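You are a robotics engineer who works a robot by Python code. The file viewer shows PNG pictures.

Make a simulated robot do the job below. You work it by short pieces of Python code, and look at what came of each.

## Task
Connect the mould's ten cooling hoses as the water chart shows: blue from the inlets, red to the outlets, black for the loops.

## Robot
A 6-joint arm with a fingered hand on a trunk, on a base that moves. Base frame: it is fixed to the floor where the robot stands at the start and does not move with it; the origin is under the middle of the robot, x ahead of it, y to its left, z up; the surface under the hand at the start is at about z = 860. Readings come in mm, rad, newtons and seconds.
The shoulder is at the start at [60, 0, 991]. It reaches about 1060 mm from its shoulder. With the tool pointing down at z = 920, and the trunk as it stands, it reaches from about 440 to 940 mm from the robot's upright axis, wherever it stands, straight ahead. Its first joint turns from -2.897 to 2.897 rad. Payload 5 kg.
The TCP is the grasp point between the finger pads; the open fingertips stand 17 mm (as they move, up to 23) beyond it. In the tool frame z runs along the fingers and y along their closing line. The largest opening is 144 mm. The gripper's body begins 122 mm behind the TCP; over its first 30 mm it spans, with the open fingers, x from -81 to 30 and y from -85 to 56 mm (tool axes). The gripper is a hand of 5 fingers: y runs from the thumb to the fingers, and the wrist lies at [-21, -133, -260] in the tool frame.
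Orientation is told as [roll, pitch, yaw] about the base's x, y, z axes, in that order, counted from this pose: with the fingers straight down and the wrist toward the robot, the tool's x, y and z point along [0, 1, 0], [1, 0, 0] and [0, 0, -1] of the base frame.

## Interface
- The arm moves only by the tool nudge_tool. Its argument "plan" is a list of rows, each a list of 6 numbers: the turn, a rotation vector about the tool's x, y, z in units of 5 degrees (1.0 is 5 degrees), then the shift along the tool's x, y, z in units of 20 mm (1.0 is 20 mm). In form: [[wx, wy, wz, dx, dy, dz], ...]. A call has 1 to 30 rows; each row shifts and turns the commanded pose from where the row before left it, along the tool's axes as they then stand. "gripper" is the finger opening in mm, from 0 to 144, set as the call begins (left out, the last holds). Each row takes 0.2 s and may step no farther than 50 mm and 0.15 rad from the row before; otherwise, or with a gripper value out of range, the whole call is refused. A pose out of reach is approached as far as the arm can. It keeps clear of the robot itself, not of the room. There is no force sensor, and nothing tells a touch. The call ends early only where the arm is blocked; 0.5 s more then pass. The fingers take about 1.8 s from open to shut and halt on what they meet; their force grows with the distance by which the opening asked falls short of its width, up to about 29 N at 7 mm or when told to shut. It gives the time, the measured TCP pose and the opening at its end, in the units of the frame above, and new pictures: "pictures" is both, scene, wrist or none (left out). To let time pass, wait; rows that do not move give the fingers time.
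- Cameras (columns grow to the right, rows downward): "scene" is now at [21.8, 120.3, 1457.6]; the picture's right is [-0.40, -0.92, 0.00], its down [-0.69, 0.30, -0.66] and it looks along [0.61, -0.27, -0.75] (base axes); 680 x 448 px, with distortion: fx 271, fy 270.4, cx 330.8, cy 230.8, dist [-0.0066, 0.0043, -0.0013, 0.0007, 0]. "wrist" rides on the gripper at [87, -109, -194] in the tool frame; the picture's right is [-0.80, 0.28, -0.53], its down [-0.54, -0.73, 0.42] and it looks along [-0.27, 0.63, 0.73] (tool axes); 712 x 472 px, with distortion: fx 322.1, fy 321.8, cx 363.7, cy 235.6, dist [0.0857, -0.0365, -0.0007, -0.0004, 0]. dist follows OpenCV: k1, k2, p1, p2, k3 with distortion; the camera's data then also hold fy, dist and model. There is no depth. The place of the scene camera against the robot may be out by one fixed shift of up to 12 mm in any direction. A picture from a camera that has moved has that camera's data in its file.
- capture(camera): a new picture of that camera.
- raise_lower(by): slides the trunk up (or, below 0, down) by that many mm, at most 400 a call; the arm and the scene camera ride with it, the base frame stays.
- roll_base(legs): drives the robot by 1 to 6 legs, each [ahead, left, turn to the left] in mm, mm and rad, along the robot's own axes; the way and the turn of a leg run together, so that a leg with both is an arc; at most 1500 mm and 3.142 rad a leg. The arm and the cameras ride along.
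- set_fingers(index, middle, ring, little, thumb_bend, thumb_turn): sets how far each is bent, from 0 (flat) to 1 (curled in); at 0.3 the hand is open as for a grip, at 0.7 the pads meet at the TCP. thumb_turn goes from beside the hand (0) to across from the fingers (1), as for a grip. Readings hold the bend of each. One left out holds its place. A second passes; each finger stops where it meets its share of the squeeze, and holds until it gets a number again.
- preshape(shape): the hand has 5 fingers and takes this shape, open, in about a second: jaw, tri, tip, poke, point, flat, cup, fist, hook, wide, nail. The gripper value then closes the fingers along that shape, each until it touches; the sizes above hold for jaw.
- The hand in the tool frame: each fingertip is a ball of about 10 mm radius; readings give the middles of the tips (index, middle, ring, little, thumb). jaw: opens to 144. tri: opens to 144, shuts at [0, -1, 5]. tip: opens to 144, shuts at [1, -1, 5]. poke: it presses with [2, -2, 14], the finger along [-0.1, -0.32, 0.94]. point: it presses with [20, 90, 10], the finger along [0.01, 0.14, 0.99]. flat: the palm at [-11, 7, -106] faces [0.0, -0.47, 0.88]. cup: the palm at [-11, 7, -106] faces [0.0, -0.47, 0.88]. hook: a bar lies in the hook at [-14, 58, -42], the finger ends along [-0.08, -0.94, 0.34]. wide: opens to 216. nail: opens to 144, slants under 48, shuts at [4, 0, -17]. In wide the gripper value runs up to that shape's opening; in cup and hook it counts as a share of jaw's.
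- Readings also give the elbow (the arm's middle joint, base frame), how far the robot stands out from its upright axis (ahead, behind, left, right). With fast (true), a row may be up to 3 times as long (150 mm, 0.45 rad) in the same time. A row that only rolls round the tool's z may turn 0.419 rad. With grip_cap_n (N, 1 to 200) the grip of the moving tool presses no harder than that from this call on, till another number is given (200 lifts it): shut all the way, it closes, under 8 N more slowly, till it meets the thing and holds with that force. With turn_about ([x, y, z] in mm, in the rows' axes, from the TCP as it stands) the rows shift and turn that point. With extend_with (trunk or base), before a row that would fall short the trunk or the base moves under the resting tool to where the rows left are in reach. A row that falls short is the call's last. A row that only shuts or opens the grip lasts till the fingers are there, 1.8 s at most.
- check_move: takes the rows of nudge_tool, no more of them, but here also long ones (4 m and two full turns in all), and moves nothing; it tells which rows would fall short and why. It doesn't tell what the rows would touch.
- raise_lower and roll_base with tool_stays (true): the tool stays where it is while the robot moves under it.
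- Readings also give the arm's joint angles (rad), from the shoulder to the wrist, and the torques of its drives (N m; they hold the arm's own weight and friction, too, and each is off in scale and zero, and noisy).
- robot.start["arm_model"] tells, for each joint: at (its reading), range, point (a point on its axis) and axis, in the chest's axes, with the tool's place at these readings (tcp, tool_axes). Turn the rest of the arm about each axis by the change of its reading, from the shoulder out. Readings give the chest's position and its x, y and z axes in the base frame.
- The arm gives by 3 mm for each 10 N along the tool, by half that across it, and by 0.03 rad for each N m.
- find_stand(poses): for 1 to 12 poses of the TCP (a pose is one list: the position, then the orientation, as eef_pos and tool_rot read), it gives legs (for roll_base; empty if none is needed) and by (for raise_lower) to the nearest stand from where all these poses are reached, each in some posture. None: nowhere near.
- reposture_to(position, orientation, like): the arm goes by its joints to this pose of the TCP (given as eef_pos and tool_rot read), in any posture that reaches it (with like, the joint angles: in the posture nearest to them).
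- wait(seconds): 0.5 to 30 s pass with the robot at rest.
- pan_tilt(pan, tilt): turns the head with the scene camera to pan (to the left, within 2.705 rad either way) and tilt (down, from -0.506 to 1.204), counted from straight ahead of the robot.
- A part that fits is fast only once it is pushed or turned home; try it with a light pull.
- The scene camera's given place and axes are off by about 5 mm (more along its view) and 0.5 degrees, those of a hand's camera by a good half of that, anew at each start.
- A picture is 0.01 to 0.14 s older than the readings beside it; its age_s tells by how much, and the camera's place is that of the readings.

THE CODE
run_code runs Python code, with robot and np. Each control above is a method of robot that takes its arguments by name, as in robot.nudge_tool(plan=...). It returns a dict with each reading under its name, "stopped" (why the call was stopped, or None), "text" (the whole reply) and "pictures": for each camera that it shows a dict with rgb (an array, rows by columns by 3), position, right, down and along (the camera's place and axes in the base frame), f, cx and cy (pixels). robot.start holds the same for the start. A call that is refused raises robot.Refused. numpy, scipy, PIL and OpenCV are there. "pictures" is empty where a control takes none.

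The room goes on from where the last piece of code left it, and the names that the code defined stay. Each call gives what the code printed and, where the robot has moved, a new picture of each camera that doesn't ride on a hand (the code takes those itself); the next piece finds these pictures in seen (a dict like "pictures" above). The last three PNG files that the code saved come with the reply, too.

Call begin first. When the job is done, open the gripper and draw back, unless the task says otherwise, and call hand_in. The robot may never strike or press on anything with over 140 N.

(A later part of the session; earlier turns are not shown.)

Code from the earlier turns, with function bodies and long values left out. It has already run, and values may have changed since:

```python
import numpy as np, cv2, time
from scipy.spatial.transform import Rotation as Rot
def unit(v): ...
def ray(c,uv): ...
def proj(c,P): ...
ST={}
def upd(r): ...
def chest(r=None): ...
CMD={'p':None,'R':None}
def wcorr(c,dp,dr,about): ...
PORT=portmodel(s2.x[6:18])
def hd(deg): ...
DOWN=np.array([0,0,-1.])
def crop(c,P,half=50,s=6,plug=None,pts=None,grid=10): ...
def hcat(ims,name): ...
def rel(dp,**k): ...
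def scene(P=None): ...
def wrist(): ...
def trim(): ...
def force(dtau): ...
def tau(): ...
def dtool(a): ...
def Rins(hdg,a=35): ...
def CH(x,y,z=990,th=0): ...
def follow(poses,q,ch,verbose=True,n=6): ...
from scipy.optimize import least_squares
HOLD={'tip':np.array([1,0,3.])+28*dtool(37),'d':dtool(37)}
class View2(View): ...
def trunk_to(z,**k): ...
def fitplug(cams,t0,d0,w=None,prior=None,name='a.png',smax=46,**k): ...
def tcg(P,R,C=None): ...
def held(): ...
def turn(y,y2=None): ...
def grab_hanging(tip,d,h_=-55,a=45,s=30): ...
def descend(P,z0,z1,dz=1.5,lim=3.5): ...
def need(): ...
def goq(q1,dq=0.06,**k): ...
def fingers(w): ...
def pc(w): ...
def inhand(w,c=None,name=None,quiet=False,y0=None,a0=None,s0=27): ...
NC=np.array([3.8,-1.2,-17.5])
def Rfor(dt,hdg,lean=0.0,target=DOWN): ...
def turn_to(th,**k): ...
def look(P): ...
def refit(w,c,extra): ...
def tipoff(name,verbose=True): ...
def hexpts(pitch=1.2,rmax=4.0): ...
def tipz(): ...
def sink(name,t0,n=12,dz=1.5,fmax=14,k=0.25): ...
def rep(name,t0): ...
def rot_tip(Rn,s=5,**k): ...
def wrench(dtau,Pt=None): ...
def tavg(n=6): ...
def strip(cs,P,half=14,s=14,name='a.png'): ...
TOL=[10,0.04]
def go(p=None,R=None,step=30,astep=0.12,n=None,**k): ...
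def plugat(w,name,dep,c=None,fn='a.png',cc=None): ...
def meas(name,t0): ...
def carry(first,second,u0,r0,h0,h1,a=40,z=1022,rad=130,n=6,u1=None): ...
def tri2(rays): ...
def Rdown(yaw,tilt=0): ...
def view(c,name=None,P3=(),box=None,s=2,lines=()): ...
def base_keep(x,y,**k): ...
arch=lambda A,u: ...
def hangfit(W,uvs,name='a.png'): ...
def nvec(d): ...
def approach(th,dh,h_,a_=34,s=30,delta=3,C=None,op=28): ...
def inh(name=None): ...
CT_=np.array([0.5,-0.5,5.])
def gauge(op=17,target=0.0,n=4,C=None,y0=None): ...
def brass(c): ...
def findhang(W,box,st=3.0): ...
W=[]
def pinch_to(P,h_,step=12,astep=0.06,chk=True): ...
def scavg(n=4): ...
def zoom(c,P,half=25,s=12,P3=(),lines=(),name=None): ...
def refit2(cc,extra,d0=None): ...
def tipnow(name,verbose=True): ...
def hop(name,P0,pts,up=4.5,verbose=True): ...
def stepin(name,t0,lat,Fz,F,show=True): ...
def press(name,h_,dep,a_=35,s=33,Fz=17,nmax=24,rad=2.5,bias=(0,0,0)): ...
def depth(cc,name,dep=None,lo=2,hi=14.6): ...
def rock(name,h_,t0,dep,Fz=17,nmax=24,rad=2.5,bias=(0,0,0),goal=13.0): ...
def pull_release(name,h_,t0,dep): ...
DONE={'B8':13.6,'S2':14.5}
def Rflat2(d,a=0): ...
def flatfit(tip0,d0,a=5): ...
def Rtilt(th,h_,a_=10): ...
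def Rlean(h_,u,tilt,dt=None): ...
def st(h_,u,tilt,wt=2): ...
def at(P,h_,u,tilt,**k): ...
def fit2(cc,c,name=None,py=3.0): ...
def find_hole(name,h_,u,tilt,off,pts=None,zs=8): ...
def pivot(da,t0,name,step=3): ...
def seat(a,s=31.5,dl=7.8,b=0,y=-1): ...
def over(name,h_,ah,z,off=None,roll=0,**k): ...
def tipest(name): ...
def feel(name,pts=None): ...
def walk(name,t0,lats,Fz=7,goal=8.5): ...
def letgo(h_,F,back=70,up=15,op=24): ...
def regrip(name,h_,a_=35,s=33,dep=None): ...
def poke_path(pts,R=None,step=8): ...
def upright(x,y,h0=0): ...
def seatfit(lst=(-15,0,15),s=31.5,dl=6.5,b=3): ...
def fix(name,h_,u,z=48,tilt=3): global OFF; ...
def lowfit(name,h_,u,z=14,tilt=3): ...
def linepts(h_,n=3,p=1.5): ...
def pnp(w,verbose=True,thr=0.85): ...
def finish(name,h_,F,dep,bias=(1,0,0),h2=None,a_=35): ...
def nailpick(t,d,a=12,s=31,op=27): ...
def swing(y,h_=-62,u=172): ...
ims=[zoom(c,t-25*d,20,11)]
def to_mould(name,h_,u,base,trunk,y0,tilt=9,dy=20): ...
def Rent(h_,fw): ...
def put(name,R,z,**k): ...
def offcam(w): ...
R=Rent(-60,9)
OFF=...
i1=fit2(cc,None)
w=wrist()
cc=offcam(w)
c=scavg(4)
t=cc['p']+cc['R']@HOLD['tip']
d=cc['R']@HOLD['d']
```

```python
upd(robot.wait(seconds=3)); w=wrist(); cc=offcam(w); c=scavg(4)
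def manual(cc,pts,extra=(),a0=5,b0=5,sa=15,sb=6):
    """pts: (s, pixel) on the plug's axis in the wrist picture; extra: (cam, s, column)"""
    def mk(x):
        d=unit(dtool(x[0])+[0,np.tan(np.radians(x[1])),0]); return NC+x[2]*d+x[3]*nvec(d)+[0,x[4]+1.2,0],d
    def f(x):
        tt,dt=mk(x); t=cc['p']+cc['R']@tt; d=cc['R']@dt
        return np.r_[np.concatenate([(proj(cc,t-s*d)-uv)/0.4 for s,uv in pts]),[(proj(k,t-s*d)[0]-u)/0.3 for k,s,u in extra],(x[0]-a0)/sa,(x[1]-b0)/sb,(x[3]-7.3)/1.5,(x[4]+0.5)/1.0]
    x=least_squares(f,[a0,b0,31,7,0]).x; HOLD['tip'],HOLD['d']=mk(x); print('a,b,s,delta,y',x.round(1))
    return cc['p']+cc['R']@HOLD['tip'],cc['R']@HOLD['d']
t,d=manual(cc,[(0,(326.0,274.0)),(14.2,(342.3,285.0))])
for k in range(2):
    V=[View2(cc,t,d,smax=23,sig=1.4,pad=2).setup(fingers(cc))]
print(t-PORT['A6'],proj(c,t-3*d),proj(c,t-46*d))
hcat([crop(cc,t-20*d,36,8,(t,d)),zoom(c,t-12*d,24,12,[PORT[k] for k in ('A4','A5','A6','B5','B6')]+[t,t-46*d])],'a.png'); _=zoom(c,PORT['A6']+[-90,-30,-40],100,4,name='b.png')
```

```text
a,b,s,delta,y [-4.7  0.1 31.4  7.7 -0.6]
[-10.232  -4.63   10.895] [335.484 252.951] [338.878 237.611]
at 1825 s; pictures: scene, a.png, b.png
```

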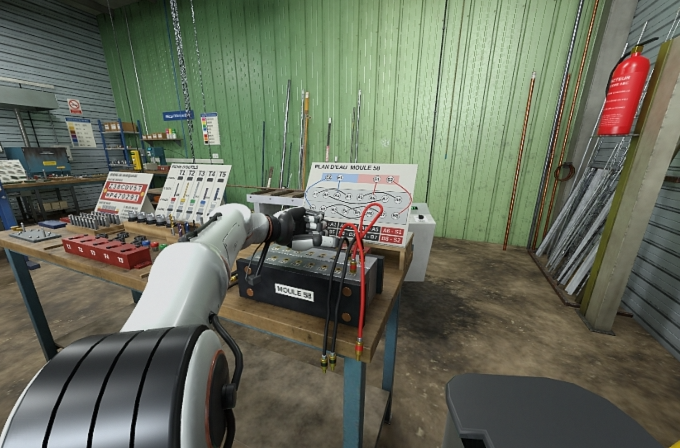

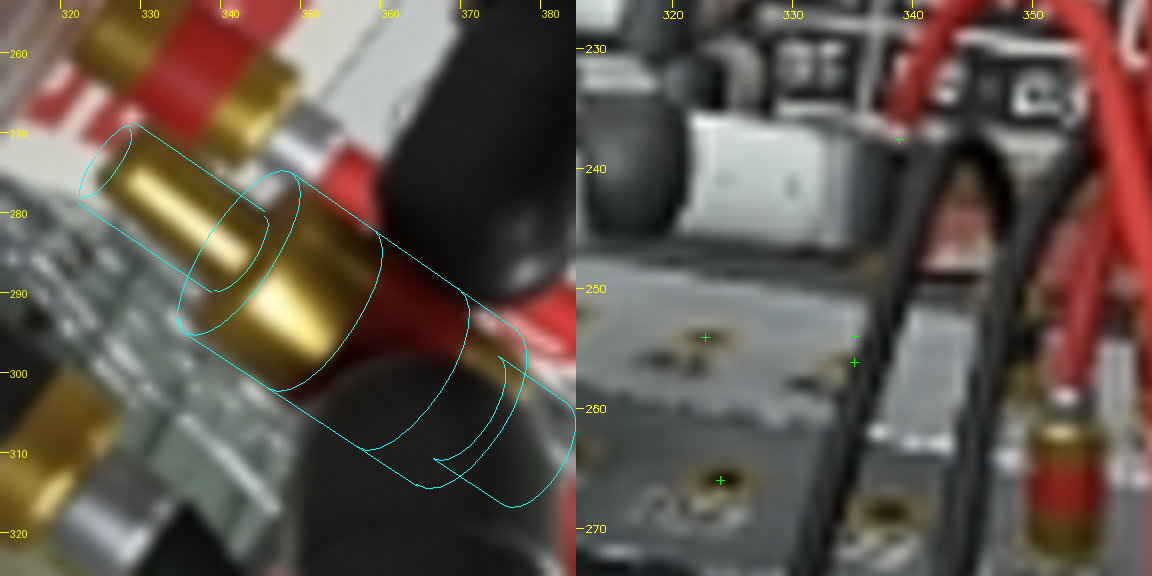

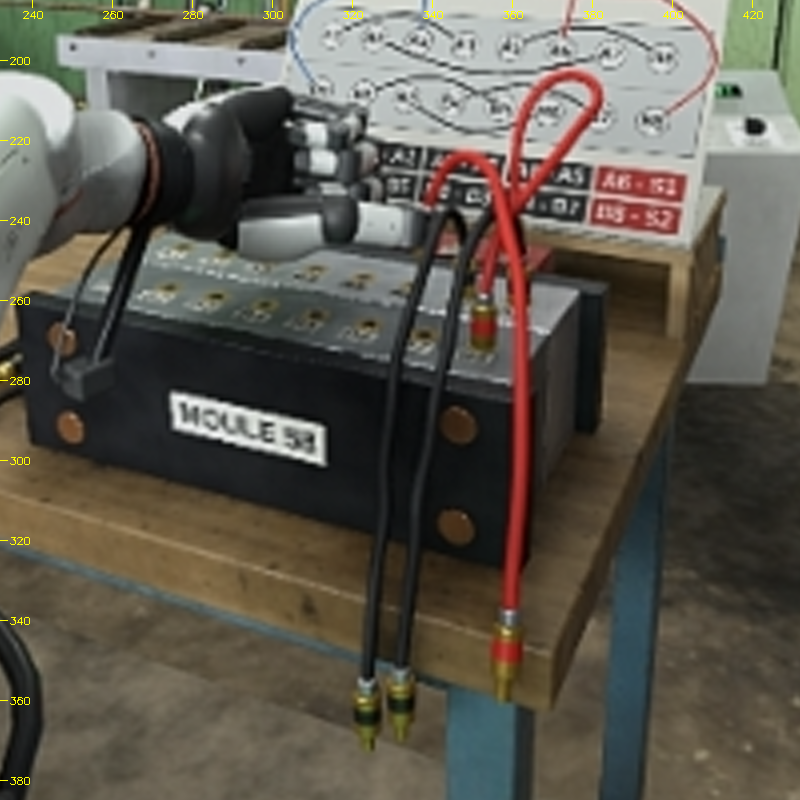

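```python
R=Rfor(dtool(6),-60); put('A6',R,28); trim(); w=wrist(); cc=offcam(w); c=scavg(4); t=cc['p']+cc['R']@HOLD['tip']; d=cc['R']@HOLD['d']; print(t-PORT['A6'],d,cc['position'])
hcat([crop(cc,t-20*d,36,8,(t,d)),zoom(c,t-12*d,24,12,[PORT[k] for k in ('A5','A6','B6')]+[t,t-46*d])],'a.png')
```

```text
trim [ 1.141 -1.096 -0.534] [-0.005 -0.003 -0.002]
[-0.374 -0.328 27.687] [-0.092  0.165 -0.982] [ 310.675 -354.095  967.077]
at 1827 s; pictures: scene, a.png
```

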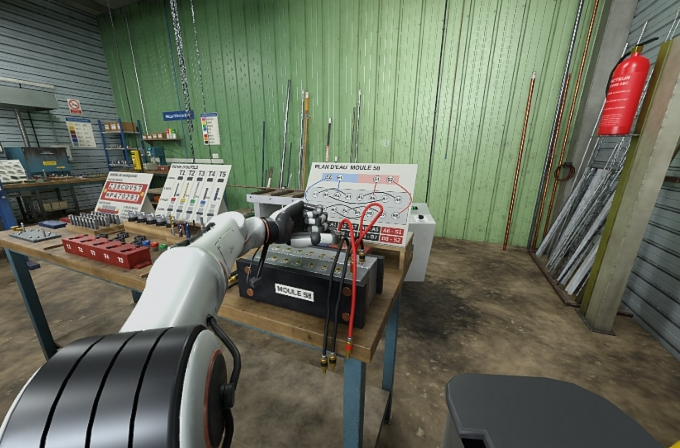

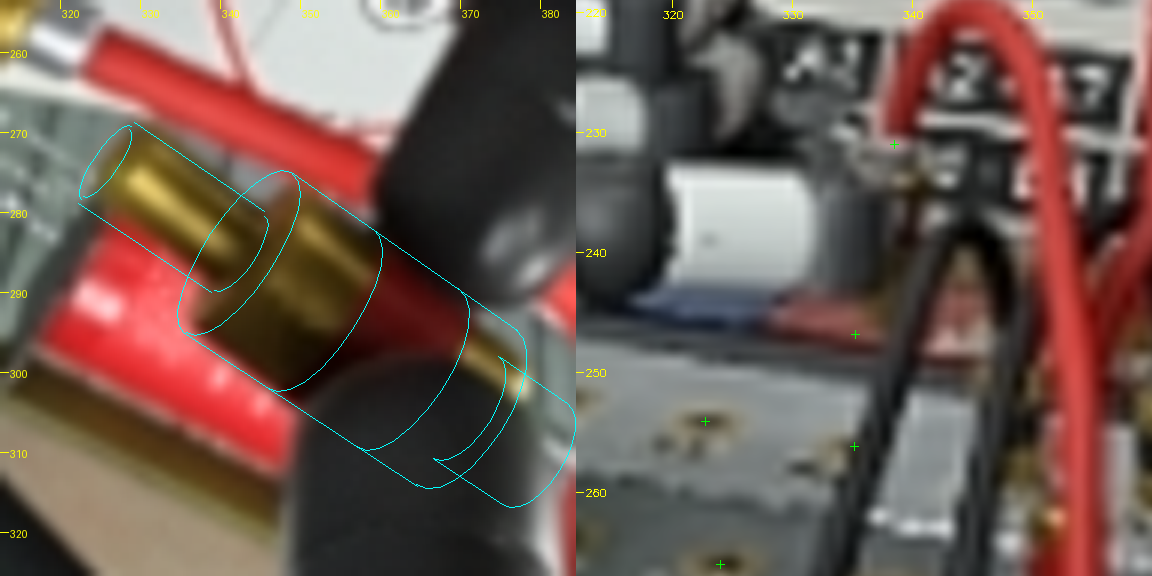

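```python
t,d=manual(cc,[(0,(326.0,274.0)),(14.2,(342.3,285.0))],[(c,3,337.0),(c,47,338.3)]); print(t-PORT['A6'],d)
R=Rot.from_rotvec(hd(-60)*np.radians(-3)).as_matrix()@Rfor(dtool(7),-60); print(R@HOLD['d']); put('A6',R,8)
t0=feel('A6',linepts(-60,4))
c=scavg(2); w=wrist(); cc=offcam(w); t=cc['p']+cc['R']@HOLD['tip']; d=cc['R']@HOLD['d']
hcat([zoom(c,t-12*d,18,12,[PORT['A6'],PORT['A6']+[0,0,44]]),zoom(c,PORT['A6']+[-90,-30,-40],108,2)],'a.png')
```

```text
a,b,s,delta,y [ 2.4  4.6 31.3  8.5 -0.2]
[ 4.417 -3.076 28.356] [ 0.038  0.096 -0.995]
[-0.015  0.083 -0.996]
touch [-2.2 -0.8  4. ] [-0.6 -0.5 -3.5]
at 1834 s; pictures: scene, a.png
```

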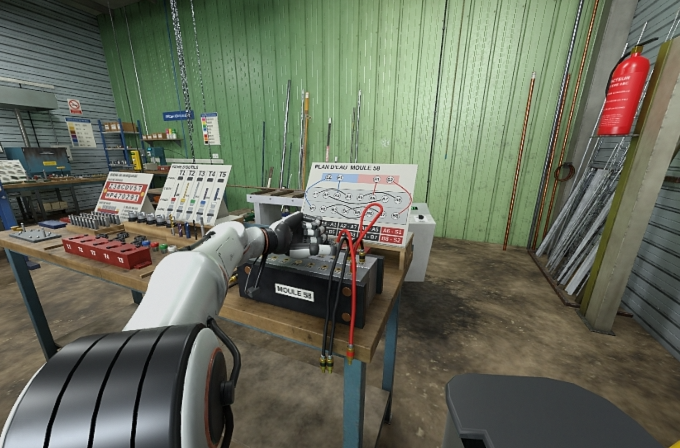

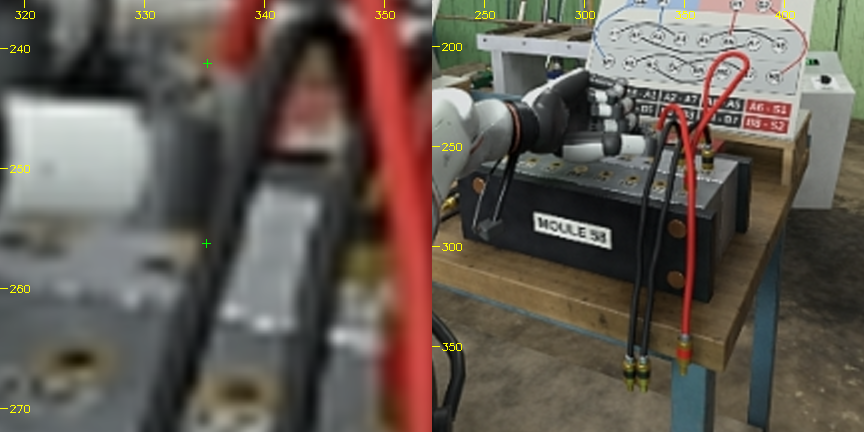

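```python
TOL[:]=[30,0.09]
G=HOLD['tip']-31*HOLD['d']; Gw=CMD['p']+CMD['R']@G
F,cc=walk('A6',t0,[(0,1),(0,2),(0,3),(0.5,4),(1,5),(2,4),(3,4),(1.5,3),(1.5,5.5),(0,4),(1.5,2.5),(1.5,4)],goal=7.5)
c=scavg(2); t=cc['p']+cc['R']@HOLD['tip']; d=cc['R']@HOLD['d']
hcat([zoom(c,t-12*d,18,12,[PORT['A6'],PORT['A6']+[0,0,44]]),zoom(c,PORT['A6']+[-90,-30,-40],108,2)],'a.png')
```

```text
[0 1] F [-1.2 -0.6  5.2] tip [-0.7  1.4 -4. ] sep 26.4
[0 2] F [1.4 0.  7.2] tip [ 0.2  1.9 -4.2] sep 26.8
[0 3] F [ 1.9 -0.9  5.8] tip [ 0.3  2.2 -4. ] sep 26.8
[0.5 4. ] F [ 2.1 -0.5  5.5] tip [ 0.3  2.2 -4. ] sep 26.8
[1 5] F [ 1.2 -1.3  6.7] tip [ 0.7  2.8 -4. ] sep 26.9
[2 4] F [-1.8 -1.5  4.8] tip [ 0.5  3.6 -5.2] sep 28.3
[3 4] F [-5.4 -0.9  6.9] tip [ 1.   3.4 -5.4] sep 28.3
[1.5 3. ] F [-1.  -0.2  7.4] tip [ 0.1  3.3 -5.6] sep 27.0
Traceback (most recent call last):
  File "code206", line 4, in <module>
    F,cc=walk('A6',t0,[(0,1),(0,2),(0,3),(0.5,4),(1,5),(2,4),(3,4),(1.5,3),(1.5,5.5),(0,4),(1.5,2.5),(1.5,4)],goal=7.5)
         ~~~~^^^^^^^^^^^^^^^^^^^^^^^^^^^^^^^^^^^^^^^^^^^^^^^^^^^^^^^^^^^^^^^^^^^^^^^^^^^^^^^^^^^^^^^^^^^^^^^^^^^^^^^^^^
  File "code180", line 26, in walk
    zc-=np.clip((Fz-F[2])*0.4,-1.5,1.5); p=Pn+[l[0],l[1],0]; p[2]=zc; go(p); F=force(tau()-t0); cc,e=tipest(name); need()
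                                                                                                                   ~~~~^^
  File "code77", line 2, in need
    if held()<24: raise Short('lost grip')
                  ^^^^^^^^^^^^^^^^^^^^^^^^
Short: lost grip
at 1842 s; pictures: scene
```

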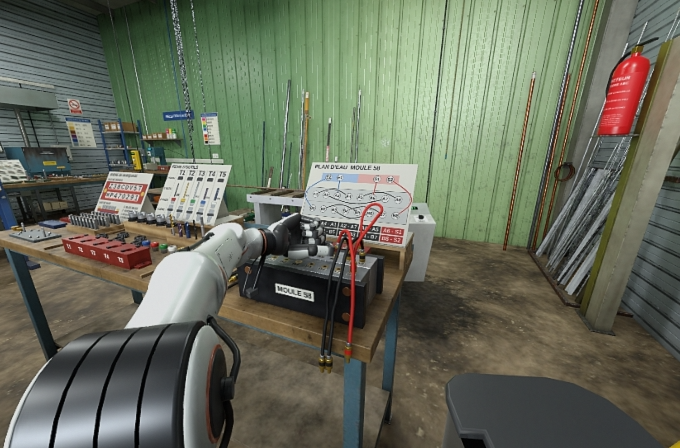

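```python
print(held()); rel([0,0,3]-8*hd(-60),step=4); TOL[:]=[10,0.04]; go(gripper=24); rel(-60*hd(-60)+[0,0,20],step=12)
upd(robot.preshape(shape='tip')); go(gripper=26); R=Rins(-62,35); P=PORT['A6']
go(tcg(P+[0,0,38]-hd(-62)*30,R,CT_),R,step=12,astep=0.06); w=wrist(); cc=pnp(w) or w; c=scavg(2)
dep,t,d=depth(cc,'A6',4); print(dep,d)
hcat([crop(cc,t-22*d,36,7,(t,d)),zoom(c,P+[0,0,20],21,12,[P,P+[0,0,44]])],'a.png')
```

```text
15.7
pnp 11 A1 A2 B2 A3 B3 A4 B4 A5 B5 B6 B7 shift [ 0.599 -0.822 -1.004] rot [ 1.021 -0.672  1.239] rms 0.18
4.162630425914131 [ 0.201  0.004 -0.98 ]
at 1855 s; pictures: scene, a.png
```

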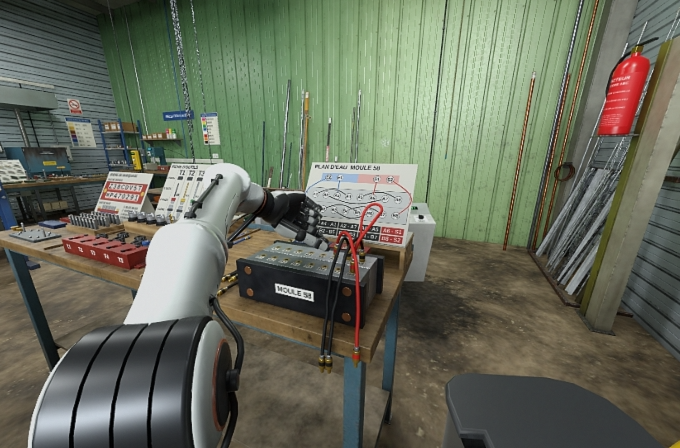

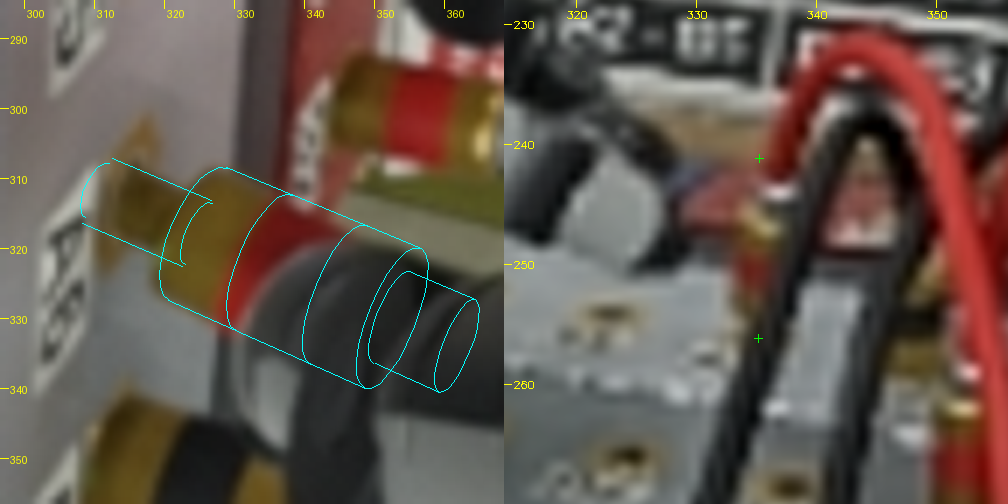

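```python
def grip_here(name,h_,dep,shift=(0,0,0),a_=35,s=34):
    P=PORT[name]; R=Rins(h_,a_); g=P+[0,0,s-dep]+np.array(shift,float); trim(); w=wrist(); cc=pnp(w,False) or w
    off=(cc['p']-CMD['p']); go(tcg(g,R,CT_)-off,R,step=6); w=wrist(); cc=pnp(w,False) or w; e=cc['p']+cc['R']@CT_-g
    if np.linalg.norm(e)>1.2: rel(-e*0.8)
    w=wrist(); cc=pnp(w,False) or w; i0=crop(cc,g,32,6,(P+[0,0,-dep],DOWN))
    go(gripper=0,grip_cap_n=200); need(); w=wrist(); cc=pnp(w,False) or w
    HOLD['tip']=cc['R'].T@(P+[0,0,-dep]-cc['p']); HOLD['d']=cc['R'].T@DOWN
    return tau(),i0
def rock(name,h_,t0,dep,Fz=20,nmax=24,rad=2.8,bias=(0,0,0),goal=13.6):
    P=PORT[name]; TOL[:]=[30,0.09]; Pn=CMD['p'].copy()+np.array(bias,float); zc=Pn[2]; F=force(tau()-t0); hist=[]; ims=[]; log=[]
    seq=[(0,0),(0,0)]+[(rad,h_+180),(0,0),(rad,h_+90),(0,0),(rad,h_),(0,0),(rad,h_-90),(0,0)]*6
    for i,(r_,an) in enumerate(seq[:nmax]):
        ft=Fz if dep>7.8 else 11
        zc-=np.clip((ft-F[2])*0.5,-1,3.0); p=Pn+r_*hd(an); p[2]=zc; go(p); F=force(tau()-t0)
        w=wrist(); cc=pnp(w,False) or w; dep,t,d=depth(cc,name,dep); hand=P[2]-(cc['p']+cc['R']@HOLD['tip'])[2]; hist.append(dep)
        log.append('%.0fN %.1f/%.1f'%(F[2],dep,hand))
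        if held()<24 or hand-dep>9: print('slipping'); break
        if len(hist)>3 and min(hist[-3:])>goal and hand>goal and F[2]>Fz-4: break
    print(name,' | '.join(log)); ims.append(crop(cc,t-22*d,32,6,(t,d)))
    p=Pn.copy(); p[2]=zc+F[2]*0.55; go(p,n=2)
    return dep,ims
t0,i0=grip_here('A6',-62,4.5,(-1.2,-1.5,0))
dep,ims=rock('A6',-62,t0,4.5,bias=(2.2,2.2,0),nmax=30)
if dep>13.6: ims.append(pull_release('A6',-62,t0,dep)); DONE['A6']=dep
hcat([i0]+ims,'a.png')
```

```text
trim [-1.304 -0.172 -0.406] [ 0.003  0.002 -0.002]
A6 4N 5.4/6.4 | 8N 5.5/6.4 | 10N 7.3/7.1 | 11N 7.0/7.1 | 8N 8.7/7.7 | 13N 9.8/8.4 | 17N 10.0/8.7 | 16N 10.6/10.5 | 18N 11.5/11.9 | 12N 14.7/16.0 | 15N 14.6/17.7 | 18N 14.7/17.9
pull [ 0.9  2.6 -8.8] depth 14.6
A6 free: depth 14.5
at 1877 s; pictures: scene, a.png
```

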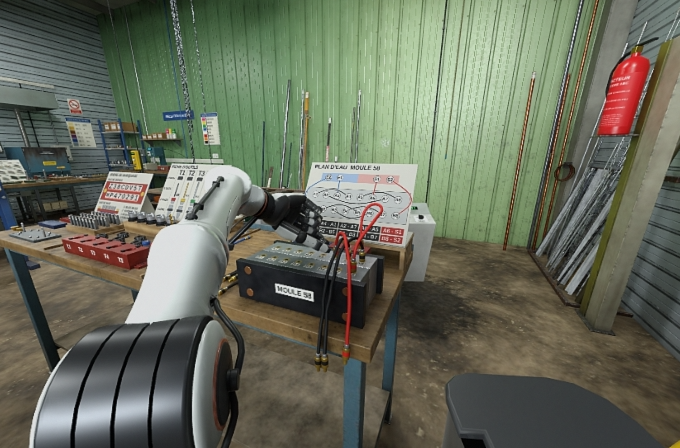

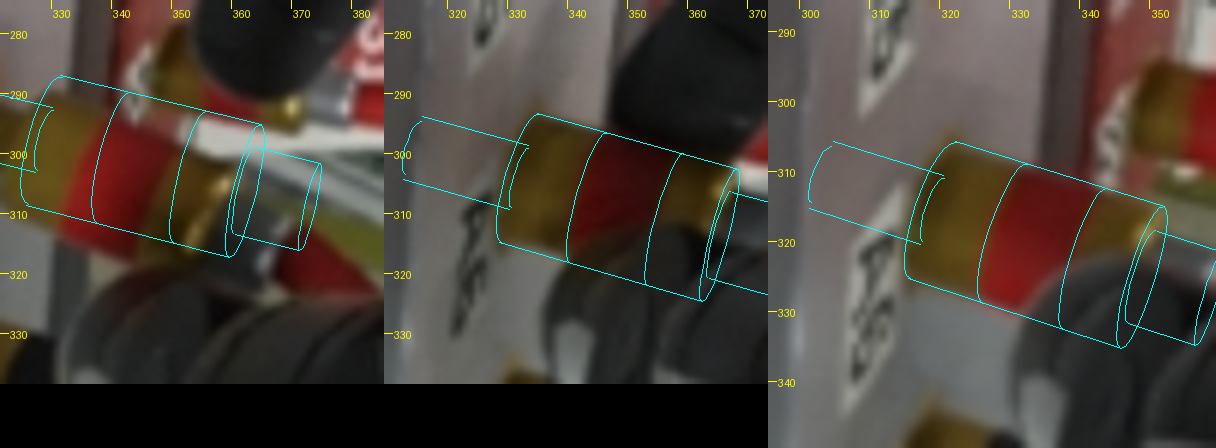

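```python
rel(-45*hd(-62)+[0,0,25],step=12); go([380,-370,1130],Rins(-50,40),step=25); upd(robot.preshape(shape='nail')); go(gripper=30)
turn_to(1.15,tool_stays=True); base_keep(-290,-760,tool_stays=True); trunk_to(690,tool_stays=True); print(ST['r']['joint angles'])
go([270,-420,1110],Rins(-35,35),step=25); go([230,-540,1000],Rins(-15,32),step=25)
W=[]
go([235,-560,860],Rins(-18,30),step=20); W.append(wrist())
go([260,-630,860],Rins(5,30),step=20); W.append(wrist())
hcat([view(w,s=1.1) for w in W],'a.png'); print(ST['r']['joint angles'])
```

```text
[0.367, 0.515, 0.0, 0.326, -1.293, 1.813, -1.061]
Traceback (most recent call last):
  File "code209", line 4, in <module>
    go([270,-420,1110],Rins(-35,35),step=25); go([230,-540,1000],Rins(-15,32),step=25)
                                              ~~^^^^^^^^^^^^^^^^^^^^^^^^^^^^^^^^^^^^^^
  File "code104", line 10, in go
    if not t.startswith('every row'): raise Short(t)
                                      ^^^^^^^^^^^^^^
Short: would fall short: row 3, 4, 5, 6, 7 (row 3: the arm would meet the robot's body; short by 6.0 mm and 0.017 rad; no clear posture reaches the last pose from here; it does with the base 100.0 mm ahead and 0.0 to the left; it does with the tool turned by [-0.087, 0.401, -0.314] rad about the base axes; with extend_with the robot looks for a place from which the rows are in reach)
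fingertips at the last pose, as now bent (base frame): [[221.0, -513.0, 1005.0], [179.0, -534.0, 1045.0], [181.0, -539.0, 1072.0], [180.0, -541.0, 1090.0], [206.0, -563.0, 1007.0]]
at 1896 s; pictures: scene
```

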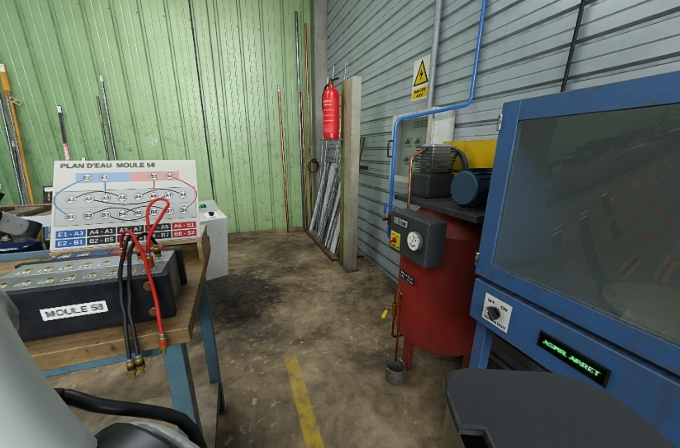

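```python
turn_to(1.85,tool_stays=True); base_keep(-295,-820,tool_stays=True); print(ST['r']['joint angles'],ST['r']['chest position'])
go([240,-540,1000],Rins(-15,32),step=25)
W=[]
go([240,-560,865],Rins(-18,30),step=20); W.append(wrist())
go([262,-630,865],Rins(5,30),step=20); W.append(wrist())
hcat([view(w,s=1.1) for w in W],'a.png'); print(ST['r']['joint angles'])
```

```text
[1.065, 0.307, 0.0, 0.771, -1.021, 1.368, -0.934] [-294.7, -819.0, 724.9]
Traceback (most recent call last):
  File "code210", line 6, in <module>
    go([262,-630,865],Rins(5,30),step=20); W.append(wrist())
    ~~^^^^^^^^^^^^^^^^^^^^^^^^^^^^^^^^^^^
  File "code104", line 10, in go
    if not t.startswith('every row'): raise Short(t)
                                      ^^^^^^^^^^^^^^
Short: would fall short: row 1 (row 1: the arm can't take that pose from this posture; short by 15.0 mm and 0.087 rad; another posture of the arm reaches the last pose; with extend_with the robot looks for a place from which the rows are in reach)
fingertips at the last pose, as now bent (base frame): [[244.0, -607.0, 870.0], [210.0, -641.0, 909.0], [212.0, -644.0, 936.0], [212.0, -646.0, 953.0], [247.0, -659.0, 872.0]]
at 1909 s; pictures: scene
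```

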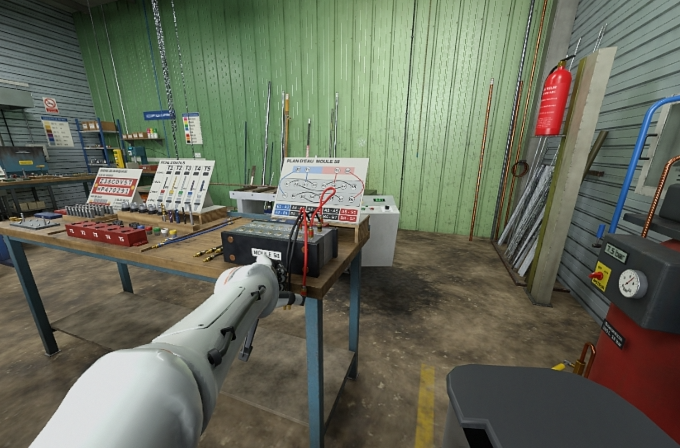

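```python
q=np.array(ST['r']['joint angles']); print(q); _=view(W[0],'a.png',s=1.5)
for pth in ([([240,-560,880],Rins(-15,42)),([255,-620,880],Rins(3,42)),([262,-630,865],Rins(5,30)),([300,-570,830],Rins(3,28))],):
    _=follow(pth,q,chest()); print('low trunk'); _=follow(pth,q,CH(-295,-819,640,1.85))
```

```text
[ 1.422 -0.309  0.     2.117 -0.218  0.202 -1.115]
[ 240 -560  880] [ 1.52 -0.24  1.93  0.22  0.56 -1.64] sv 0.12 lim 0.48 err 0.000 elbow [-357. -778. 1078.] wr [  33. -642. 1070.]
[ 255 -620  880] [ 1.86 -0.16  1.85  0.66  1.05 -2.6 ] sv 0.29 lim 0.40 err 0.000 elbow [-329. -762. 1081.] wr [  83. -763. 1070.]
[ 262 -630  865] [ 1.91 -0.21  2.03  0.99  0.96 -3.  ] sv 0.46 lim 0.00 err 0.029 elbow [-346. -761. 1079.] wr [  60. -782. 1014.]
[ 300 -570  830] [ 1.74 -0.1   2.03  1.24  0.69 -3.  ] sv 0.33 lim 0.00 err 0.098 elbow [-307. -762. 1081.] wr [  88. -714.  971.]
low trunk
[ 240 -560  880] [ 1.52 -0.23  1.71  0.06  0.79 -1.59] sv 0.14 lim 0.51 err 0.000 elbow [-350. -775.  994.] wr [  33. -642. 1070.]
[ 255 -620  880] [ 1.85 -0.14  1.63  0.49  1.21 -2.46] sv 0.38 lim 0.54 err 0.000 elbow [-322. -762.  996.] wr [  83. -762. 1070.]
[ 262 -630  865] [ 1.9  -0.22  1.84  0.8   1.06 -2.81] sv 0.50 lim 0.19 err 0.000 elbow [-351. -760.  994.] wr [  60. -782. 1014.]
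[ 300 -570  830] [ 1.73 -0.14  1.86  0.94  0.76 -2.78] sv 0.37 lim 0.20 err 0.000 elbow [-321. -763.  996.] wr [  88. -715.  971.]
at 1909 s; pictures: a.png
```

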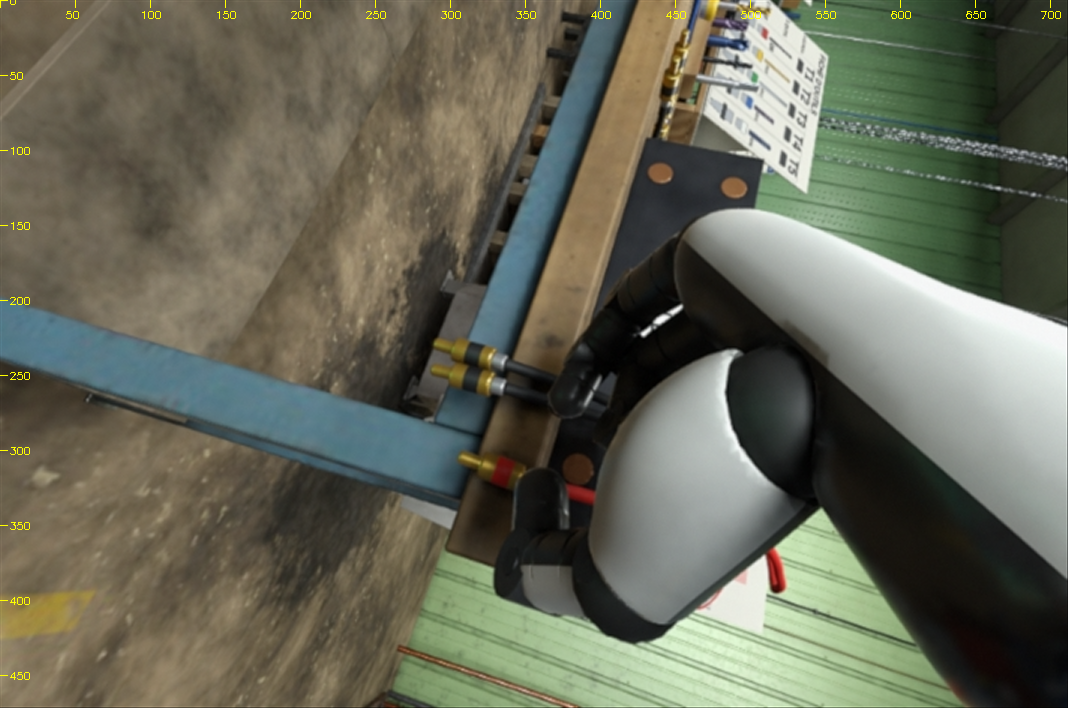

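```python
go([240,-560,880],Rins(-16,40),step=10,astep=0.04); trunk_to(630,tool_stays=True); print(ST['r']['joint angles'])
go([258,-625,868],Rins(5,33),step=15,astep=0.05); W.append(wrist()); print(ST['r']['joint angles'])
m,e=tri2([(W[0]['position'],ray(W[0],(334,313))),(W[1]['position'],W[1]['along'])]) if 0 else (None,None)
_=view(W[1],'b.png',box=(230,170,450,360),s=4)
```

```text
[1.499, -0.234, 0.0, 1.705, -0.005, 0.756, -1.531]
[1.892, -0.202, 0.0, 1.765, 0.698, 1.108, -2.695]
at 1915 s; pictures: scene, b.png
```

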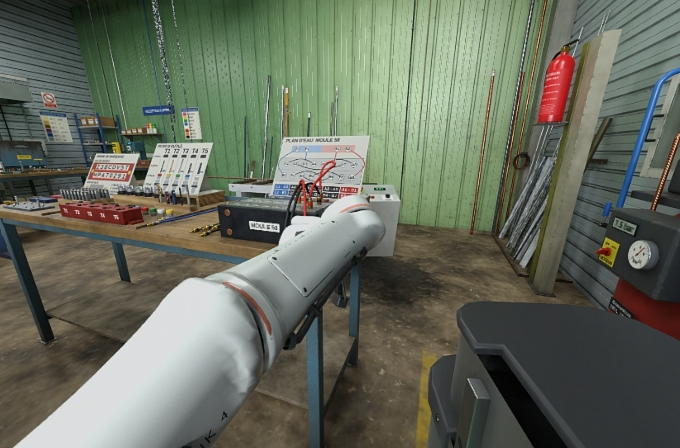

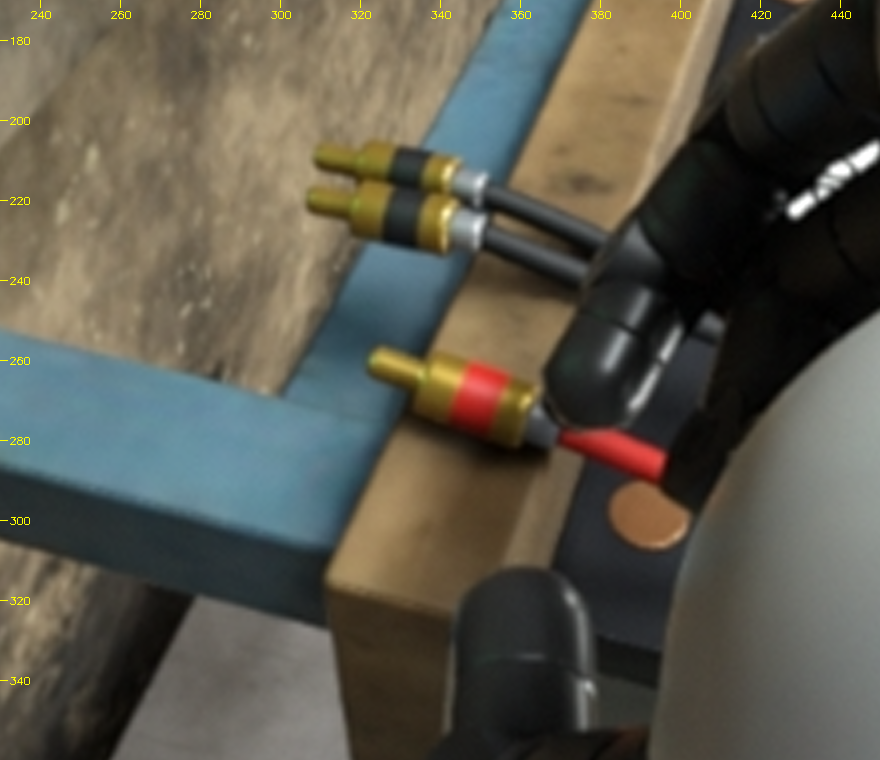

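```python
def twofit(W,tips,ends,name=None):
    a_,e1=tri2([(w['position'],ray(w,uv)) for w,uv in zip(W,tips)]); b_,e2=tri2([(w['position'],ray(w,uv)) for w,uv in zip(W,ends)])
    d0=unit(a_-b_); t,d=fitplug(W,a_,d0,prior=lambda t,d:(d-d0)/0.08,name=name or 'tmp.png'); print('len %.1f'%np.linalg.norm(a_-b_),'pinch',(t-31*d).round(1)); return t,d
th,dh=twofit(W,[(307,305),(323,259.5)],[(346,319),(363,274.5)],'a.png')
k1=twofit(W,[(289,246.5),(306.5,219.5)],[(335,258),(351,227.5)],'b.png')
k2=twofit(W,[(290,229),(308.5,208.5)],[(338,243),(351.5,217.5)],'c.png')
```

```text
fit tip [ 294.512 -565.794  813.969] d [-0.1    0.048 -0.994] rms 0.91 sd [0.24  0.148 0.11  0.008 0.012]
len 38.6 pinch [ 297.6 -567.3  844.8]
fit tip [ 292.304 -519.463  778.55 ] d [ 0.021 -0.037 -0.999] rms 1.17 sd [0.296 0.173 0.122 0.008 0.013]
len 47.7 pinch [ 291.6 -518.3  809.5]
fit tip [ 292.    -502.827  773.692] d [-0.027  0.017 -0.999] rms 1.47 sd [0.297 0.184 0.138 0.008 0.012]
len 49.9 pinch [ 292.8 -503.4  804.7]
at 1915 s; pictures: a.png, b.png, c.png
```

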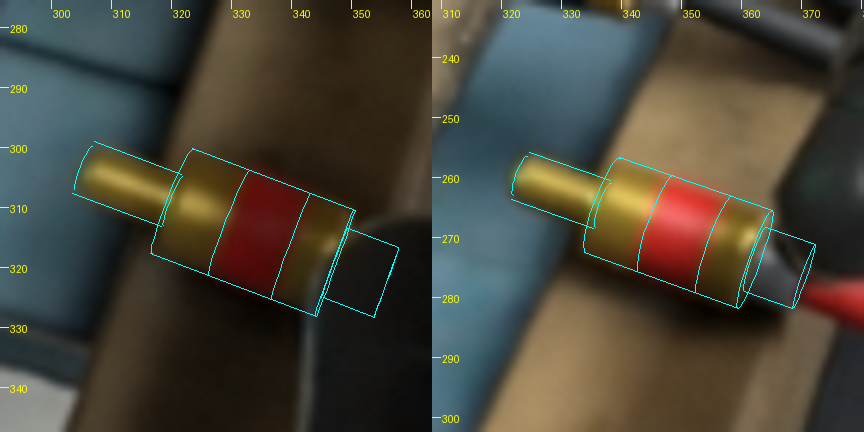

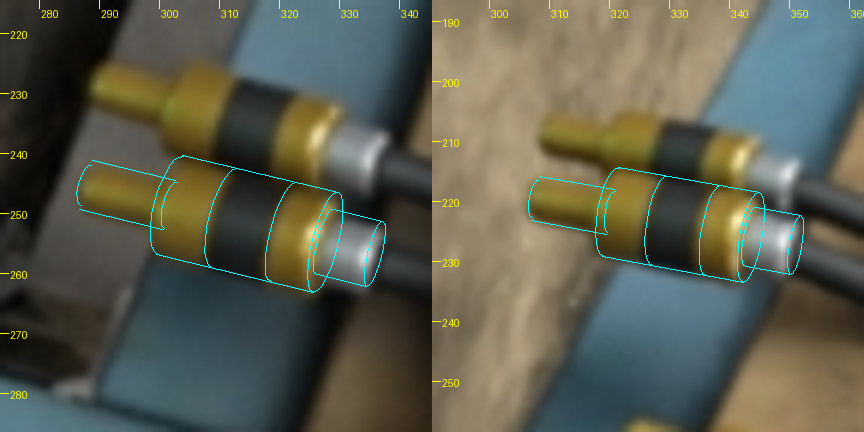

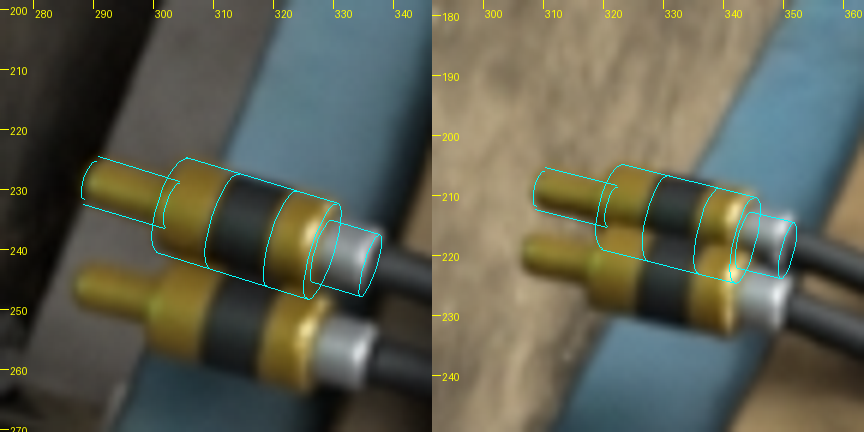

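```python
def nailgrab(th,dh,h_,a_=26,s=32,delta=2.5,op=25):
    w,i0=approach(th,dh,h_,a_=a_,s=s,delta=delta,C=NC,op=op)
    go(gripper=0,grip_cap_n=5); upd(robot.wait(seconds=0.7)); need(); go(grip_cap_n=200); upd(robot.wait(seconds=0.7)); need()
    w=wrist(); i1=fit2(w,None); return hcat([i0,i1],'a.png')
t0=tau(); _=nailgrab(th,dh,2); print(ST['r']['joint angles'],held())
```

```text
trim [ 0.067  0.066 -0.468] [0.003 0.005 0.001]
before: delta 2.2 y -2.5 tips [  3.4  23.1 -15.7   2.4 -23.  -18.2]
in hand: tip [33.472 -0.666  4.139] a 27.9 b -1.5 s 36.3 off [-2.421  1.456  4.653] lean [ 3.4 -1.3]
[1.737, -0.086, 0.0, 1.747, 0.848, 0.819, -2.621] 27.8
at 1923 s; pictures: scene, a.png
```

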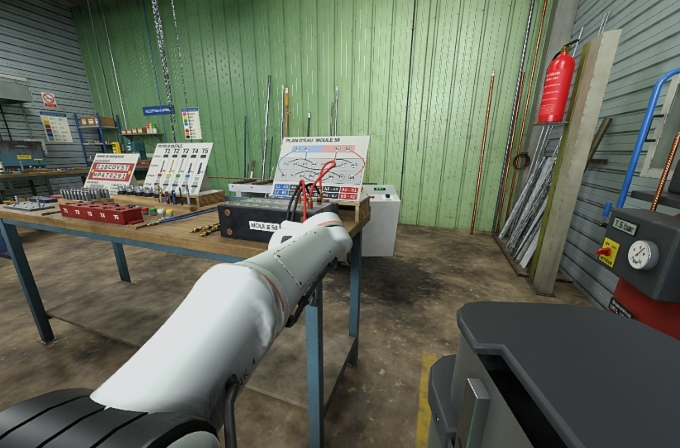

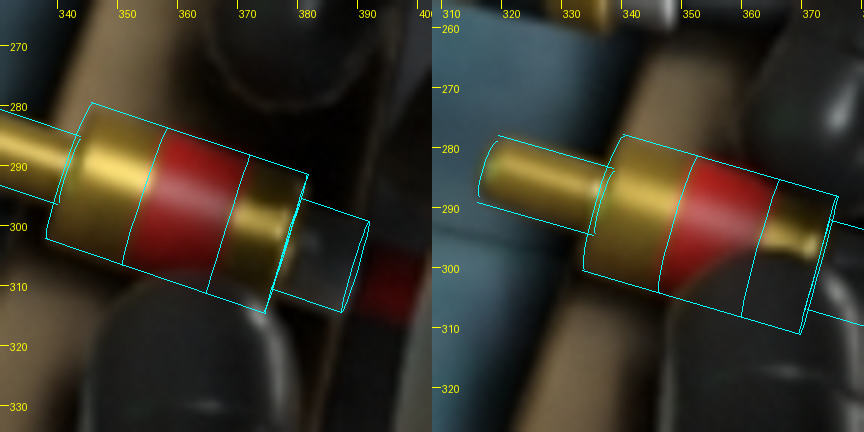

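```python
def carry(pts,ah=27,chk=True):
    ims=[]
    for P,h_ in pts:
        R=Rfor(dtool(ah),h_); go(tcg(P,R,NC),R,step=12,astep=0.06); need()
    w=wrist(); return fit2(w,None)
ims=[carry([([288,-567,850],2),([288,-567,920],0),([300,-562,990],-3)])]
trunk_to(720,tool_stays=True); need()
ims.append(carry([([320,-548,1060],-8),([330,-480,1070],-18)]))
base_keep(-130,-680,tool_stays=True); need()
ims.append(carry([([375,-375,1060],-35),([465,-338,1052],-55)]))
w=wrist(); c=scene([480,-460,1050]); hcat(ims,'a.png'); hcat([view(w,s=1.0),zoom(c,[480,-460,1050],79,3)],'b.png'); print(ST['r']['joint angles'])
```

```text
in hand: tip [35.195 -4.109  2.034] a 22.2 b -4.9 s 36.6 off [-2.34   0.187  5.783] lean [4.7 4.5]
in hand: tip [32.816 -1.348  5.993] a 29.0 b -1.4 s 36.8 off [-3.122  0.78   5.67 ] lean [-1.9  2.1]
in hand: tip [33.672 -1.295  4.57 ] a 24.5 b -1.7 s 36.3 off [-3.166  1.011  7.029] lean [ 2.9 -0.9]
[1.079, 0.337, 0.0, 0.974, -1.443, 1.415, -0.576]
at 1946 s; pictures: scene, a.png, b.png
```

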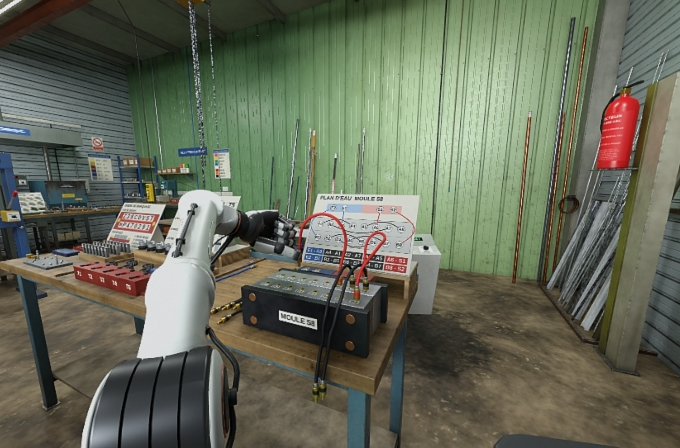

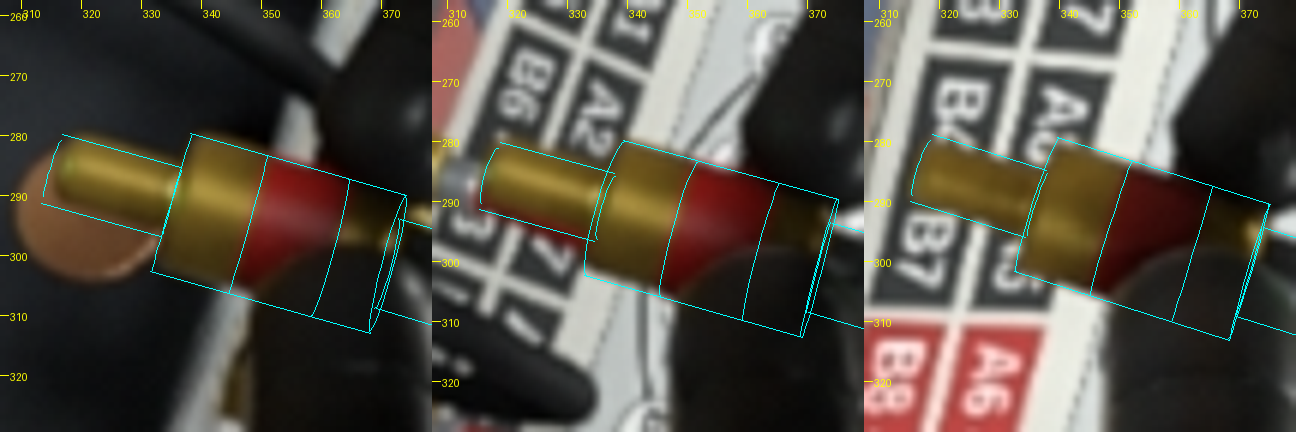

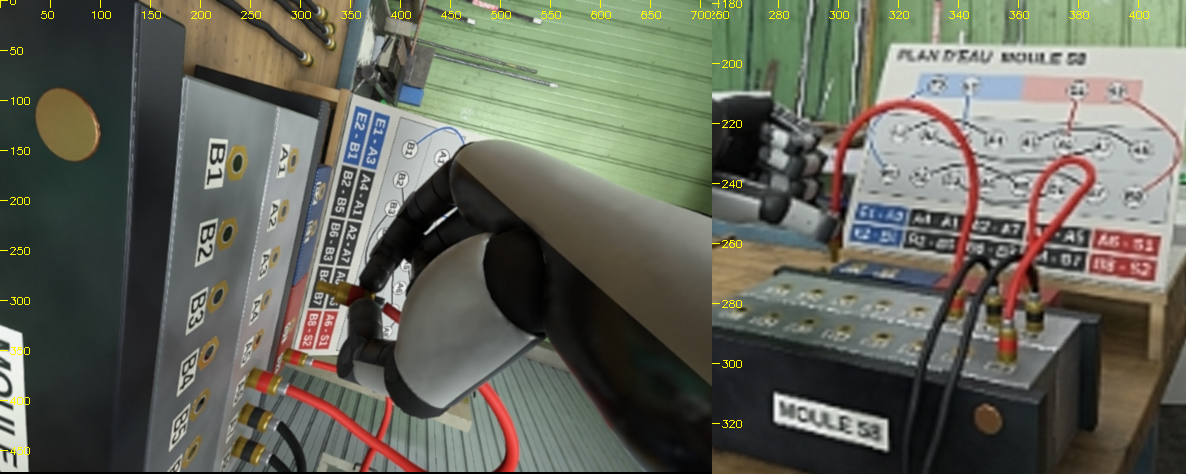

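```python
base_keep(-50,-600,tool_stays=True); trunk_to(790,tool_stays=True); need()
i1=carry([([545,-365,1048],-68),([586,-425,1042],-76)])
R=Rfor(dtool(26),-76); put('S1',R,16); trim(); w=wrist(); cc=pnp(w) or w; i2=fit2(cc,None); c=scene(PORT['S1']); c=scavg(4)
t=cc['p']+cc['R']@HOLD['tip']; d=cc['R']@HOLD['d']; print(t-PORT['S1'],d,cc['position'],ST['r']['joint angles'],proj(c,t-3*d),proj(c,t-46*d))
hcat([i2,zoom(c,t-12*d,18,12,[PORT['S1'],t,t-46*d]),zoom(c,[540,-470,1050],72,3)],'a.png')
```

```text
in hand: tip [34.614 -1.624  3.05 ] a 21.8 b -1.3 s 36.2 off [-2.833  0.389  7.123] lean [ 2.5 -4.5]
trim [-0.175  0.958 -0.573] [ 0.004 -0.     0.004]
pnp 5 A3 A4 A5 E1 S1 shift [ 1.432 -0.314  0.164] rot [-0.642 -2.142 -0.05 ] rms 0.14
in hand: tip [33.332 -1.15   4.59 ] a 24.3 b -0.3 s 36.0 off [-3.285  0.223  7.282] lean [ 0.4 -1.4]
[ 1.076 -1.436 17.518] [-0.007  0.024 -1.   ] [ 438.206 -294.931 1025.561] [1.36, 0.265, 0.0, 1.325, -1.576, 1.358, -0.241] [336.88  248.184] [337.386 234.042]
at 1958 s; pictures: scene, a.png
```

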